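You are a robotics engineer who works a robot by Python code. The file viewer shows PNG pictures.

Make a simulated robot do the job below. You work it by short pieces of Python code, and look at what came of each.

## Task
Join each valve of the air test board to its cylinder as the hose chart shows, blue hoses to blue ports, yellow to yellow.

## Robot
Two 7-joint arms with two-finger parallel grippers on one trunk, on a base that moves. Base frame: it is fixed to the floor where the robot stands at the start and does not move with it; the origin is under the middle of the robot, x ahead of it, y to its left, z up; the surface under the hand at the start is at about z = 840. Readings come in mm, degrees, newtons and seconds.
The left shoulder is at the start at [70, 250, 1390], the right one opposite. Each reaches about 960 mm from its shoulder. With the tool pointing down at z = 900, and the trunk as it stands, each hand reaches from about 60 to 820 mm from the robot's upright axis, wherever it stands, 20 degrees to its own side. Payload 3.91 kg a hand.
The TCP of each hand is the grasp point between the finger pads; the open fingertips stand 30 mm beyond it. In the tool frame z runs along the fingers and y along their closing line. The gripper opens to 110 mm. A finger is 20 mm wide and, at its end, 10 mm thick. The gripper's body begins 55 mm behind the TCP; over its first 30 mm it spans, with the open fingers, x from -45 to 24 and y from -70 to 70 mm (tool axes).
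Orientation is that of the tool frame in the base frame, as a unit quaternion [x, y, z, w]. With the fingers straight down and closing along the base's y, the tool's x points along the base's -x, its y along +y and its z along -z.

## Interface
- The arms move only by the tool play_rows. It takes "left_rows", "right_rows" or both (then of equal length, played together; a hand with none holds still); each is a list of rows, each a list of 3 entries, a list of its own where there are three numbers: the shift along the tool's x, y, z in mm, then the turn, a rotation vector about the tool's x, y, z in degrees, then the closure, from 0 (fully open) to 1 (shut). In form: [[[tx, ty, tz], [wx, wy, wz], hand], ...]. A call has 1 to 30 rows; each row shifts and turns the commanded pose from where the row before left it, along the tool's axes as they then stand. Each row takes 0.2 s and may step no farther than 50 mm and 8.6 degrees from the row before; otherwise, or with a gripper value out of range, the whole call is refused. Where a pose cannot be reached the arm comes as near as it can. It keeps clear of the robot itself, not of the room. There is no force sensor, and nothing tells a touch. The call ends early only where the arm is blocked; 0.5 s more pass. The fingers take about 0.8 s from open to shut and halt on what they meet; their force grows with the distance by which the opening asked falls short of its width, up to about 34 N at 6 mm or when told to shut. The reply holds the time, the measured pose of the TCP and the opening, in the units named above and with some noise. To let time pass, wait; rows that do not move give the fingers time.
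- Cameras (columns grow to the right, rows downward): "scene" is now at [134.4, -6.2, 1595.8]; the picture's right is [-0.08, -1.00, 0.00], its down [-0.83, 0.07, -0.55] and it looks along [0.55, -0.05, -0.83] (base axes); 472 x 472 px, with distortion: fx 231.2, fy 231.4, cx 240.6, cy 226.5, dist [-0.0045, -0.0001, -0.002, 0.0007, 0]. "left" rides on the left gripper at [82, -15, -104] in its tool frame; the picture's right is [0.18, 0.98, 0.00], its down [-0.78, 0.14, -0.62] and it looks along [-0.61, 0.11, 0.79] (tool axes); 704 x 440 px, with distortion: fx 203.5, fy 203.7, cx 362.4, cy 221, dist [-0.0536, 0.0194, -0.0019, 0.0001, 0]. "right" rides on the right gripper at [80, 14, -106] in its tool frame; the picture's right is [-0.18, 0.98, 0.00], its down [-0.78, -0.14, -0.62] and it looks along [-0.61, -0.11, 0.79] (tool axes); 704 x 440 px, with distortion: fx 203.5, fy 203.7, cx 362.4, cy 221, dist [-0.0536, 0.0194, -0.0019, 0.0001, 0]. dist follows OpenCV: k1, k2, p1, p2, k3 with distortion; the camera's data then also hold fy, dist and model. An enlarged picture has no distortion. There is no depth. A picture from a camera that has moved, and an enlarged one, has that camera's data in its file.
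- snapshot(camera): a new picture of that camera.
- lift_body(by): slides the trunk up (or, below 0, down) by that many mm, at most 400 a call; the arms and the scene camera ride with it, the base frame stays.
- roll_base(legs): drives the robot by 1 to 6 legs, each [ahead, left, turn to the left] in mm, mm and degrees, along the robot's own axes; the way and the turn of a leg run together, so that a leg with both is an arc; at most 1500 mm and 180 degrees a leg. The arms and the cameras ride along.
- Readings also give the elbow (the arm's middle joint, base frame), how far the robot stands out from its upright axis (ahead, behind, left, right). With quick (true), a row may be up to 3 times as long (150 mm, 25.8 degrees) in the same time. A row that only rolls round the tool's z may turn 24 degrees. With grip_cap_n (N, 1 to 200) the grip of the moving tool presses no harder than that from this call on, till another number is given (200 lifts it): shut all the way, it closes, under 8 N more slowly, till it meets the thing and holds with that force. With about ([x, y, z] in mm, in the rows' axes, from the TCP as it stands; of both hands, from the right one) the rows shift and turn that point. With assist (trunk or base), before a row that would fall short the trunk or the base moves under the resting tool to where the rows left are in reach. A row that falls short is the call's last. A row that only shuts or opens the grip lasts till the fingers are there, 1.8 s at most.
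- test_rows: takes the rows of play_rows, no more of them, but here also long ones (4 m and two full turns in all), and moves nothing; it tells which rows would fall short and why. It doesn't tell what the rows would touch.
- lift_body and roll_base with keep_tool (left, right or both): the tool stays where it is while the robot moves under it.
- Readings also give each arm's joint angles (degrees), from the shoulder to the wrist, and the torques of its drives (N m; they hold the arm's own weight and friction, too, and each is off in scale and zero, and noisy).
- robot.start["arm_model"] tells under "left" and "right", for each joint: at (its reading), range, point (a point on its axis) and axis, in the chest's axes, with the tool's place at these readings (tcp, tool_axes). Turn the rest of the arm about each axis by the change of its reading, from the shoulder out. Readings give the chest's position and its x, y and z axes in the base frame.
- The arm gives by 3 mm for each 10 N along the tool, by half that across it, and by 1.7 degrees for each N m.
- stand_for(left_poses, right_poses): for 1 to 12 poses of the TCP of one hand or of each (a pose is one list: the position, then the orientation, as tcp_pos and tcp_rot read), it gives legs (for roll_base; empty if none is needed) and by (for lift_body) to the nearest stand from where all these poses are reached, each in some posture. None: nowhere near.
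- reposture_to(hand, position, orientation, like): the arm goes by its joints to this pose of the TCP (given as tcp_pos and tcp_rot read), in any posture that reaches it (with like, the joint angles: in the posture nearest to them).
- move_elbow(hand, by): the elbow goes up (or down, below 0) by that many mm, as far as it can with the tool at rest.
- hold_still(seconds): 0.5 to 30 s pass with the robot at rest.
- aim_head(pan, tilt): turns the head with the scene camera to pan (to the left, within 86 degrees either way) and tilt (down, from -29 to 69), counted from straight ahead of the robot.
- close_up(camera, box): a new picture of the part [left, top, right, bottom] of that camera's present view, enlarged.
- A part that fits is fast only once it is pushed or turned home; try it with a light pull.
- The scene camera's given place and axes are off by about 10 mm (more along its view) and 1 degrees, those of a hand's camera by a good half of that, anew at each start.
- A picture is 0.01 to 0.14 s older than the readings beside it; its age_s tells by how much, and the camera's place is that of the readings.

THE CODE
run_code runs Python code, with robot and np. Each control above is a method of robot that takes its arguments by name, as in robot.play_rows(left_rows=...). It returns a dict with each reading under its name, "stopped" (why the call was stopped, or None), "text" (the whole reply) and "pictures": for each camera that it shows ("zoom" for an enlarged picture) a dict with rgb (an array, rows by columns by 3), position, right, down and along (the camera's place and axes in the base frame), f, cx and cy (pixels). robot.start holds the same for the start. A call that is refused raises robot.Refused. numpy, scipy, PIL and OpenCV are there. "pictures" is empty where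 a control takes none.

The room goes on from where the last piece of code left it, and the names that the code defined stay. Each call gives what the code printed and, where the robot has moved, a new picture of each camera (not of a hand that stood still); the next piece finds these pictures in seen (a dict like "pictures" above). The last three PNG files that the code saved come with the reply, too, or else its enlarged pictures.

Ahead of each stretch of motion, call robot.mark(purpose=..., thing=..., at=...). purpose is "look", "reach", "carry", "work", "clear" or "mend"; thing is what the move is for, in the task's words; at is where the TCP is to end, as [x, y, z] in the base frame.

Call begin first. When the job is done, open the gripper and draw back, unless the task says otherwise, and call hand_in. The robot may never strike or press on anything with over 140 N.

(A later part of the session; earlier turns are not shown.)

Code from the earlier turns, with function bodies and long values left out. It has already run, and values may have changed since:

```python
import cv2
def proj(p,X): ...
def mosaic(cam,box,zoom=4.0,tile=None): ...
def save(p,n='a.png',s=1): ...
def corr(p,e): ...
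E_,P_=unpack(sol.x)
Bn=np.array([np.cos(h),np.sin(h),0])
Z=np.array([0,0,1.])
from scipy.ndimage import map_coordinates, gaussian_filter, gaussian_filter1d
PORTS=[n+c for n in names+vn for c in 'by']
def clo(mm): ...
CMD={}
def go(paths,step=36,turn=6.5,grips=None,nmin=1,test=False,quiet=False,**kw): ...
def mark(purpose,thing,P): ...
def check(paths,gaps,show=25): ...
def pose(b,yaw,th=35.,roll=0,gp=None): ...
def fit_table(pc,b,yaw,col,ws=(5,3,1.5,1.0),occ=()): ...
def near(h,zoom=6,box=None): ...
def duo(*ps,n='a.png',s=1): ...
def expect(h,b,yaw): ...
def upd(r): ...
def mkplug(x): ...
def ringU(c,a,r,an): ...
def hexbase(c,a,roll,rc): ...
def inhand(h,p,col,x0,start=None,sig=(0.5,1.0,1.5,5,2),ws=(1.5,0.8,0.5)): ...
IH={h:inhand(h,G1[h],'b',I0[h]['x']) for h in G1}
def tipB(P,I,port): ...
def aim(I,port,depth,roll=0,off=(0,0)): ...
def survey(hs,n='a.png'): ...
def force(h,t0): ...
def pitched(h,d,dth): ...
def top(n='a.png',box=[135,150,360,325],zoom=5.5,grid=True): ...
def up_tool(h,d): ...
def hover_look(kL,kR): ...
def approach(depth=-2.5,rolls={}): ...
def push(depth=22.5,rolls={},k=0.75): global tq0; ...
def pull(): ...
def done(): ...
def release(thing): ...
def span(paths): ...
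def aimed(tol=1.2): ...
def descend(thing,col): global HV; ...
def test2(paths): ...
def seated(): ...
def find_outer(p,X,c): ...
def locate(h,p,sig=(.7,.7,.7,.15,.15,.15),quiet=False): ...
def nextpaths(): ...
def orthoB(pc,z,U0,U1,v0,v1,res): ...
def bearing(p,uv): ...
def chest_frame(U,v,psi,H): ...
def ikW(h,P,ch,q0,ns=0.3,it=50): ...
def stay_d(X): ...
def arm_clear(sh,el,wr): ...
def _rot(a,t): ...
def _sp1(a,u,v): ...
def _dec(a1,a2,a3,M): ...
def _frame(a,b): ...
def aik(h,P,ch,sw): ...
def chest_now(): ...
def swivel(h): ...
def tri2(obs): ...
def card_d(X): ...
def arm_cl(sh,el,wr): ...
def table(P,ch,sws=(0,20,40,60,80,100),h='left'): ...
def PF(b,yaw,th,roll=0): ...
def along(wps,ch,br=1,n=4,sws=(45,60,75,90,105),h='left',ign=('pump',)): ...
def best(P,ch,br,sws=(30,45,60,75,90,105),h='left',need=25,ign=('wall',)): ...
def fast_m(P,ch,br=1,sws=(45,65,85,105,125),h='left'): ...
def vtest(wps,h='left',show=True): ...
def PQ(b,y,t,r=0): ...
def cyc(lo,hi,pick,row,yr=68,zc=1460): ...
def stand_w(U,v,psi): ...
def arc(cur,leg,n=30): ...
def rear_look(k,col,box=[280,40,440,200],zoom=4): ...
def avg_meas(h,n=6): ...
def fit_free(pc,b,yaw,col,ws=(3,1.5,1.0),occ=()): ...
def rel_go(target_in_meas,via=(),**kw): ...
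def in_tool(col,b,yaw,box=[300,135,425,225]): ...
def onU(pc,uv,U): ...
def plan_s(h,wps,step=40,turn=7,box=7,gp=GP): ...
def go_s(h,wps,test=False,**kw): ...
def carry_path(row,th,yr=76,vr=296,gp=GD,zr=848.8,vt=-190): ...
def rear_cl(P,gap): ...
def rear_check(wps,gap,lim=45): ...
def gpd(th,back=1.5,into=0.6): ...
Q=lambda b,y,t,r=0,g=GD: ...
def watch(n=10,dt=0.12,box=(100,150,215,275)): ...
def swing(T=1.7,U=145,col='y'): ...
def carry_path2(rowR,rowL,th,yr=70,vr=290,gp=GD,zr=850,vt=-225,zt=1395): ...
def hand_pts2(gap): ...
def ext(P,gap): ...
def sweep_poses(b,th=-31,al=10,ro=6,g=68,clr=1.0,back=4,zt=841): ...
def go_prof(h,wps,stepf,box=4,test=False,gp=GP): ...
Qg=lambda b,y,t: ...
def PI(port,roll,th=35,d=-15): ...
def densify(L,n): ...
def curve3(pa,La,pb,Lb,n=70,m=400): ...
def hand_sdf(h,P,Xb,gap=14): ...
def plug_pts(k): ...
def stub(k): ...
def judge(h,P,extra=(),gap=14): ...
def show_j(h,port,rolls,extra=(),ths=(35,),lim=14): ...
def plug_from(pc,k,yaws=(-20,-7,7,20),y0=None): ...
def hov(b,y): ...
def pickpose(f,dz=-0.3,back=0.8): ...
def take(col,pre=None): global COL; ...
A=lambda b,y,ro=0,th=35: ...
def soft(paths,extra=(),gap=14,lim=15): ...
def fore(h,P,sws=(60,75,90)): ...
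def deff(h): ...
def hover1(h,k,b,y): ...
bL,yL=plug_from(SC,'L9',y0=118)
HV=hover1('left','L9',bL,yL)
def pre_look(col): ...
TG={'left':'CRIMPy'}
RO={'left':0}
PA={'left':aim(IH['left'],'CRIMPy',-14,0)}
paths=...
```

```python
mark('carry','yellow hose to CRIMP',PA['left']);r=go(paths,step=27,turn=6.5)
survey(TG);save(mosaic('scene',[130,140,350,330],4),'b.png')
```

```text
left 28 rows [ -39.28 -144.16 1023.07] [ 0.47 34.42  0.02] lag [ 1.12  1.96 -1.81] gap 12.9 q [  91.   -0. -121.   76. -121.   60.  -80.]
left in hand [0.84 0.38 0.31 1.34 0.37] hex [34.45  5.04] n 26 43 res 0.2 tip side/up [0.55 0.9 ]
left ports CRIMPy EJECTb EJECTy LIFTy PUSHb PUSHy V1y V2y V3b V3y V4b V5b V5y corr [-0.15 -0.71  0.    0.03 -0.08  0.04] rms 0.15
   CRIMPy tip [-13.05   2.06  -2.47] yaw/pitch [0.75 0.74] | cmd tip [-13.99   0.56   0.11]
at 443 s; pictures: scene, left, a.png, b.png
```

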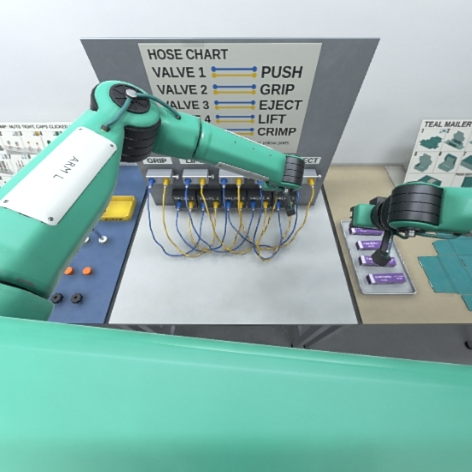

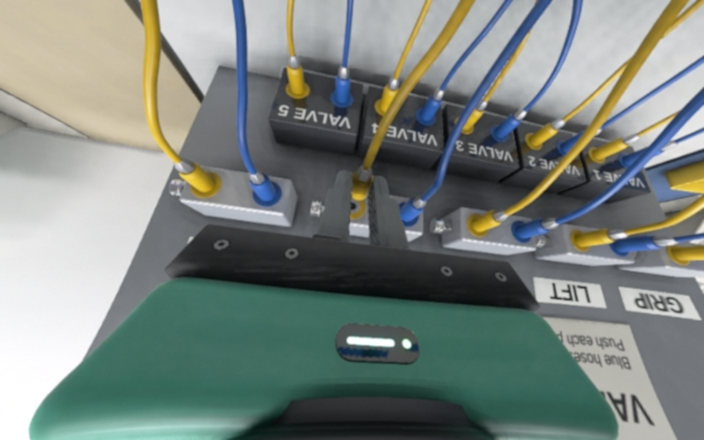

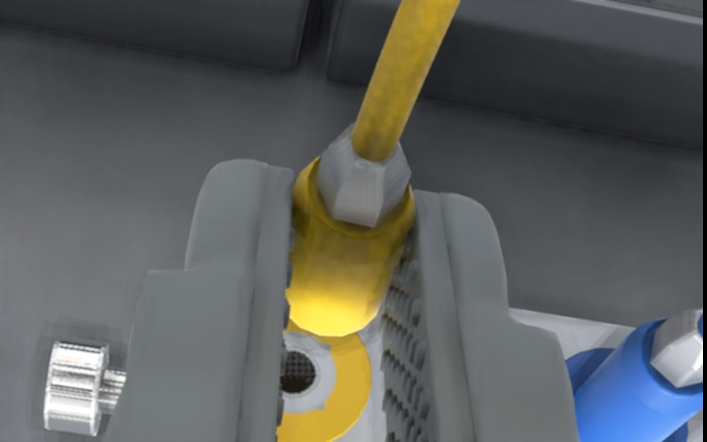

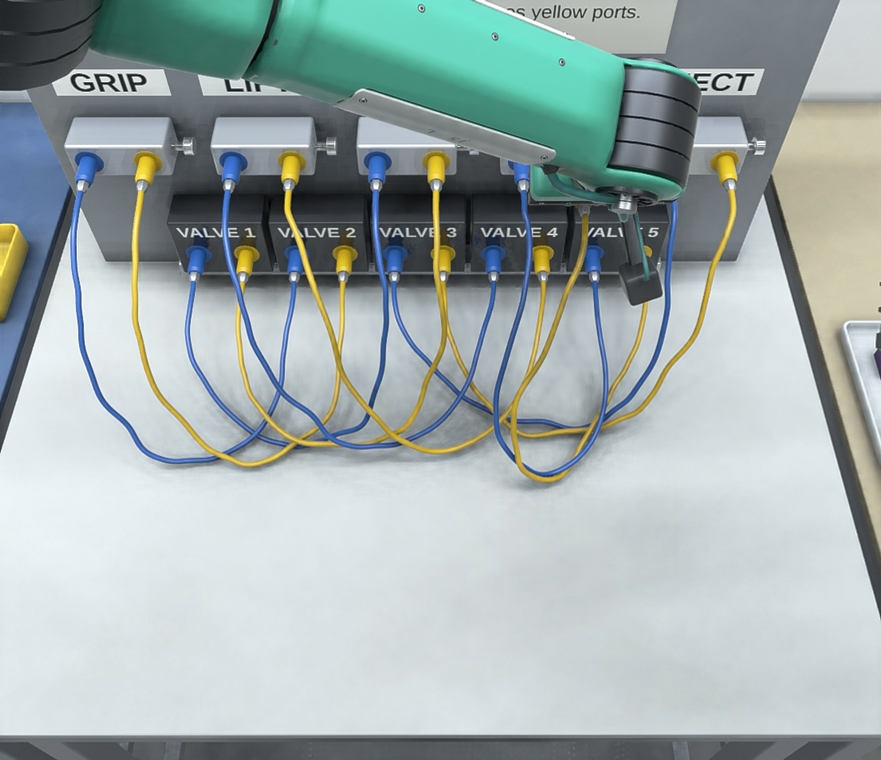

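```python
approach(rolls=RO)
if aimed():
    push(rolls=RO)
    if seated(): pull()
```

```text
left 4 rows [ -28.33 -147.23 1026.37] [-0.05 34.32  0.14] lag [ 0.59 -0.91  1.47] gap 12.9 q [  91.   -1. -120.   74. -120.   59.  -82.]
left in hand [0.88 0.35 0.31 1.47 0.25] hex [34.54  5.04] n 25 43 res 0.23 tip side/up [0.46 0.97]
left ports CRIMPb EJECTb EJECTy LIFTy PUSHb PUSHy V1y V2y V3b V3y V4b V5b V5y corr [ 0.58 -0.67  0.2  -0.   -0.08 -0.03] rms 0.11
   CRIMPy tip [-1.93 -0.59  0.85] yaw/pitch [0.13 0.81] | cmd tip [-2.46 -0.09  0.06]
left 9 rows [ -11.65 -146.48 1026.36] [-0.16 33.91  0.18] lag [-7.68 -0.19  1.36] gap 12.9 q [  90.   -1. -120.   69. -118.   58.  -87.]
left force [16.6 -3.1 -3.7]
left in hand [0.91 0.45 0.13 1.02 0.52] hex [34.44  5.04] n 25 43 res 0.21 tip side/up [0.68 0.59]
left ports CRIMPb EJECTb EJECTy LIFTy PUSHb PUSHy V2y V3b V3y V4b V5b V5y corr [ 0.23 -1.15 -0.66  0.08  0.08  0.  ] rms 0.06
   CRIMPy tip [13.72  0.26 -0.16] yaw/pitch [ 0.42 -0.16] | cmd tip [22.53  0.21  0.13]
depths [np.float64(12.9)]
left 4 rows [ -11.7  -146.42 1026.38] [-0.09 33.85 -0.02] lag [ 5.07 -0.13  1.38] gap 12.9 q [  90.   -1. -120.   70. -118.   58.  -86.]
left force [-4.5  1.   2.4]
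left in hand [0.92 0.44 0.14 1.08 0.56] hex [-25.58   5.05] n 25 43 res 0.22 tip side/up [0.69 0.61]
left ports CRIMPb EJECTb EJECTy LIFTy PUSHb PUSHy V2y V3b V3y V4b V5b V5y corr [ 0.2  -1.14 -0.66  0.09  0.08 -0.  ] rms 0.07
   CRIMPy tip [13.67  0.32 -0.15] yaw/pitch [ 0.53 -0.16] | cmd tip [ 9.73  0.23 -0.39]
at 447 s; pictures: scene, left, a.png
```

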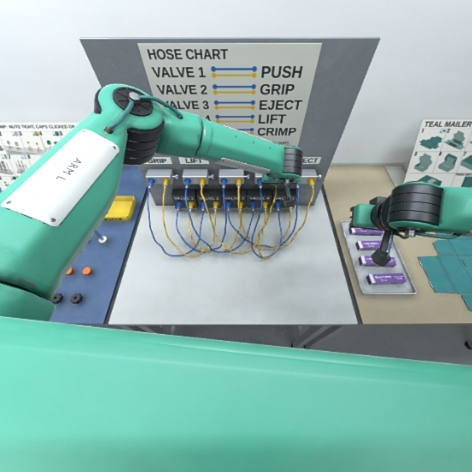

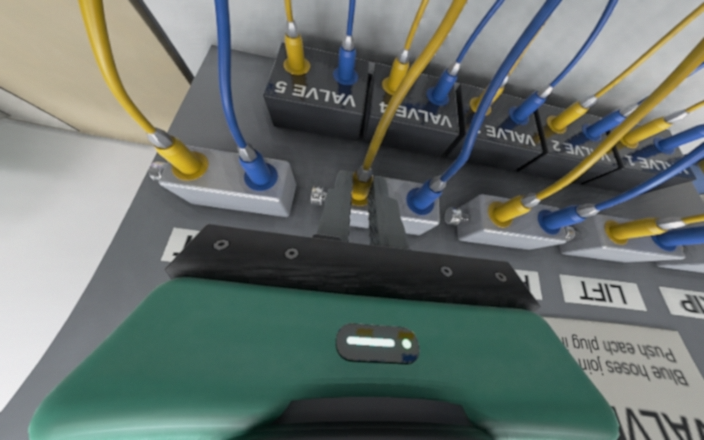

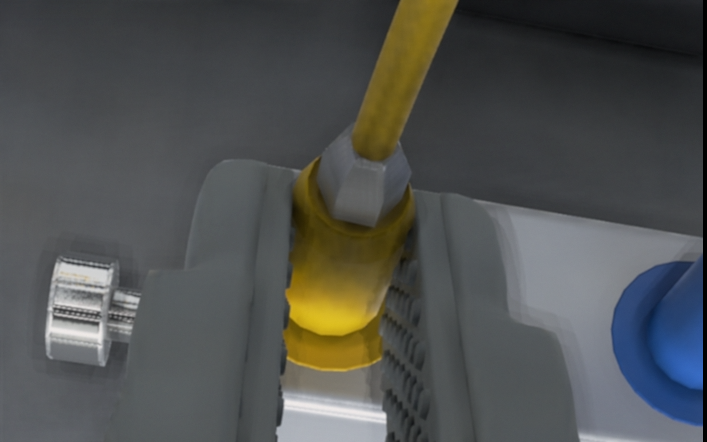

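```python
done();release('plug in CRIMP yellow')
paths={'left':[up_tool('left',45),A([-160,-60,1105],4),A([-270,330,1130],10,0,28)],'right':[CMD['right']]}
check({'left':paths['left']},{'left':27});test2({'left':paths['left']})
mark('clear','finished air test board',paths['left'][-1])
r=go(paths,step=36,turn=7,grips={'left':lambda k:clo(27+83*np.clip((k-1.3)/1.2,0,1)),'right':0.0})
SC=top('a.png',box=[125,55,355,285],zoom=5,grid=False)
save(mosaic('scene',[140,158,330,222],6),'b.png',1.3)
```

```text
left [ -15.8  -146.49 1026.79] [ 0.01 33.74 -0.05] gap 27.2 None
clear {('left', 'cyl'): (5.2, 0.0), ('left', 'CRIMPb'): (15.4, 0.0), ('left', 'CRIMPy'): (5.0, 0.0)} hands 106
every row is in reach
left 19 rows [-271.54  329.72 1129.63] [ 9.81 28.13 -0.21] lag [-1.54 -0.28 -0.37] gap 109.5 q [ 108.   87. -123.  142. -130.   72. -102.]
right 19 rows [-250.57 -334.18 1101.12] [-8.21 27.81 -0.  ] lag [-0.57  0.82  1.12] gap 108.3 q [ 101.   61. -120.  131. -130.   66.  -96.]
at 453 s; pictures: scene, right, left, a.png, b.png
```

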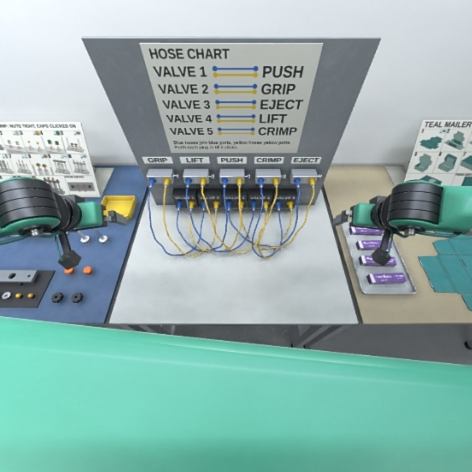

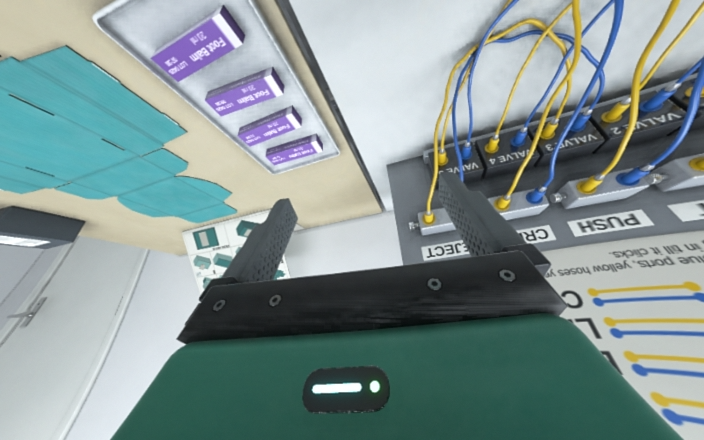

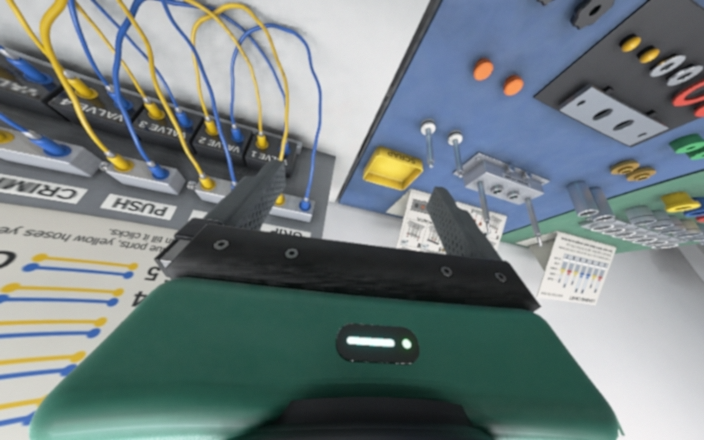

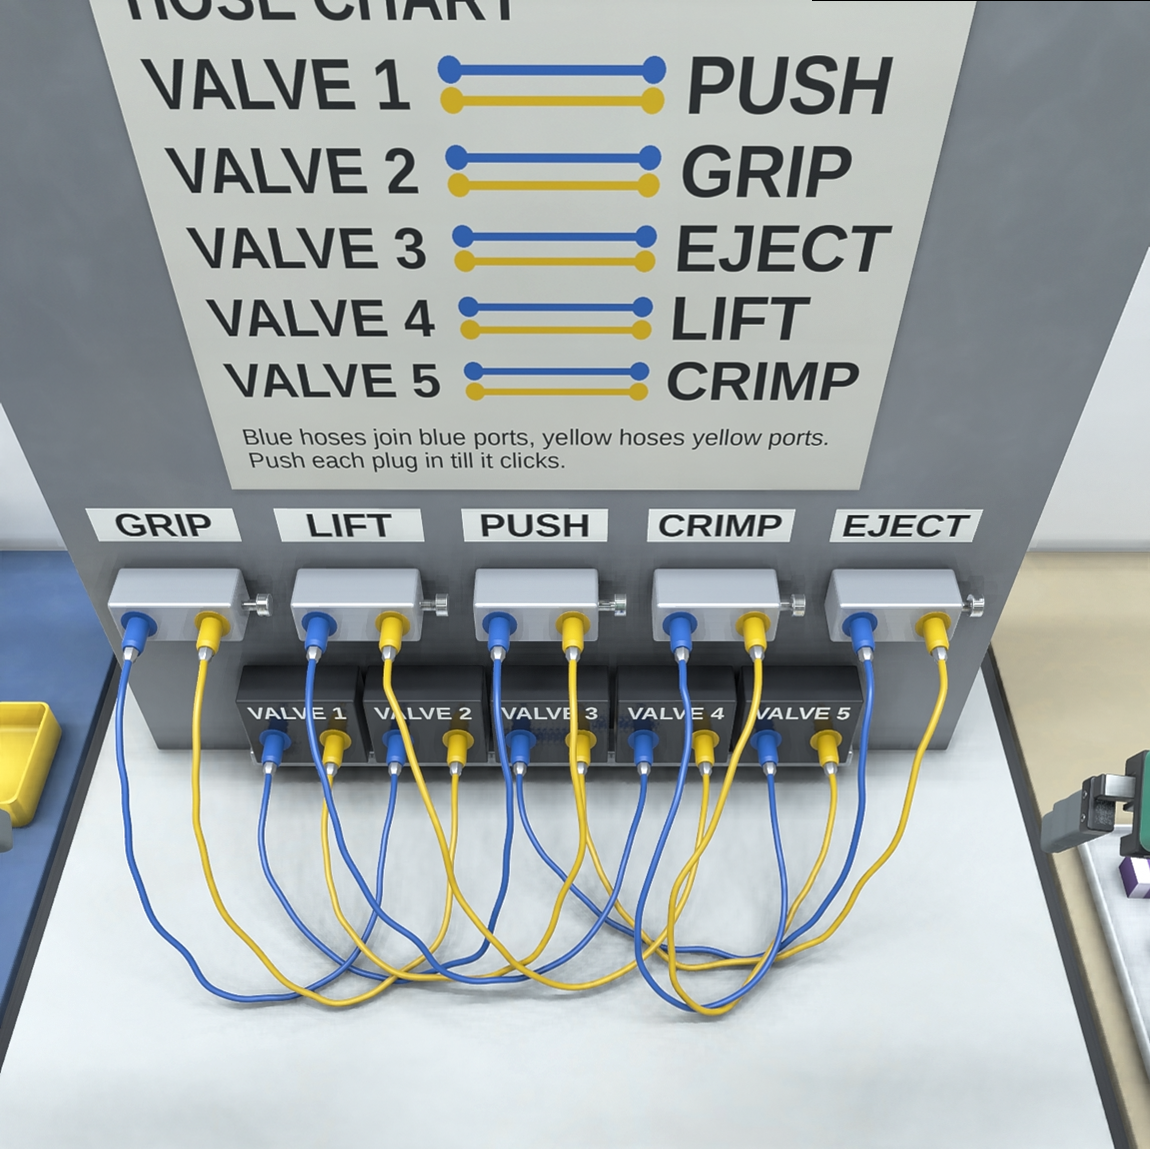

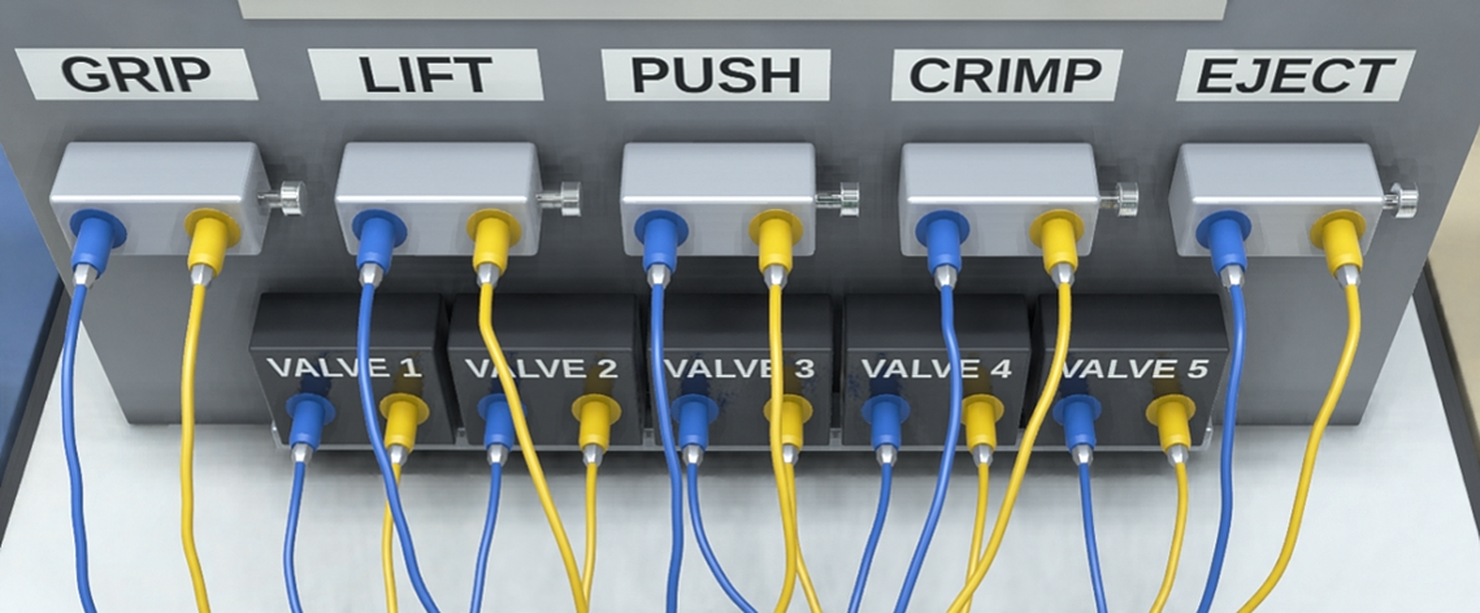

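```python
Fz=corr(mosaic('scene',[140,158,330,222],6),E_['scene']);F_=cv2.GaussianBlur(Fz['rgb'].astype(np.float32),(0,0),0.8);out={}
for k in PORTS:
    us=np.arange(-16,-36,-0.1);uv=proj(Fz,np.array([P_[k]+Bn*u+Z*4.0 for u in us]));v=np.stack([map_coordinates(F_[...,i],[uv[:,1],uv[:,0]],order=1) for i in range(3)],1)
    s=(v.max(1)-v.min(1))/(v.max(1)+10);i=np.argmax(s<0.5*s[:30].mean());out[k]=round(float(us[i]),1)
print(out)
duo(mosaic('left',[330,0,704,310],2.2),mosaic('right',[0,0,400,300],2.2),n='a.png',s=0.9)
```

```text
{'GRIPb': -26.9, 'GRIPy': -26.8, 'LIFTb': -26.1, 'LIFTy': -26.0, 'PUSHb': -26.7, 'PUSHy': -26.7, 'CRIMPb': -27.0, 'CRIMPy': -25.5, 'EJECTb': -26.8, 'EJECTy': -26.4, 'V1b': -26.0, 'V1y': -26.4, 'V2b': -26.3, 'V2y': -26.1, 'V3b': -26.5, 'V3y': -26.1, 'V4b': -26.4, 'V4y': -26.1, 'V5b': -26.4, 'V5y': -26.0}
at 453 s; pictures: a.png
```

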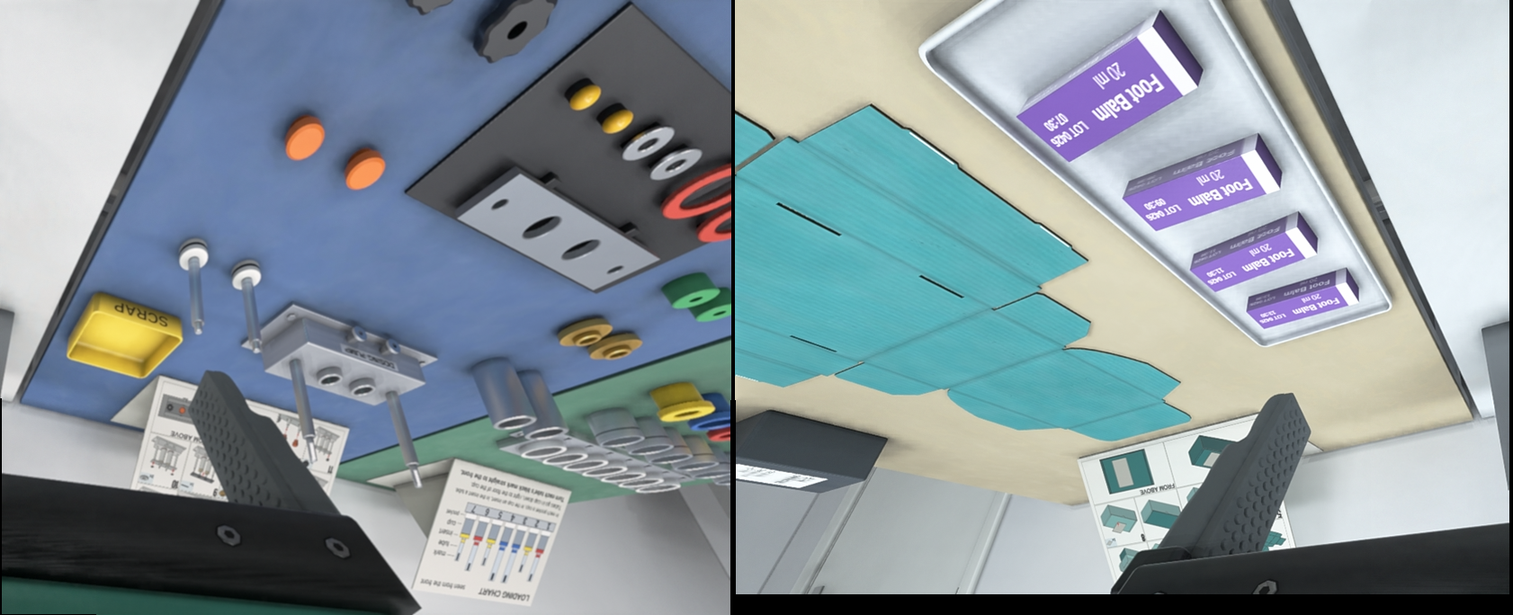

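Request:
hand_in()

```text
Handed in.
```

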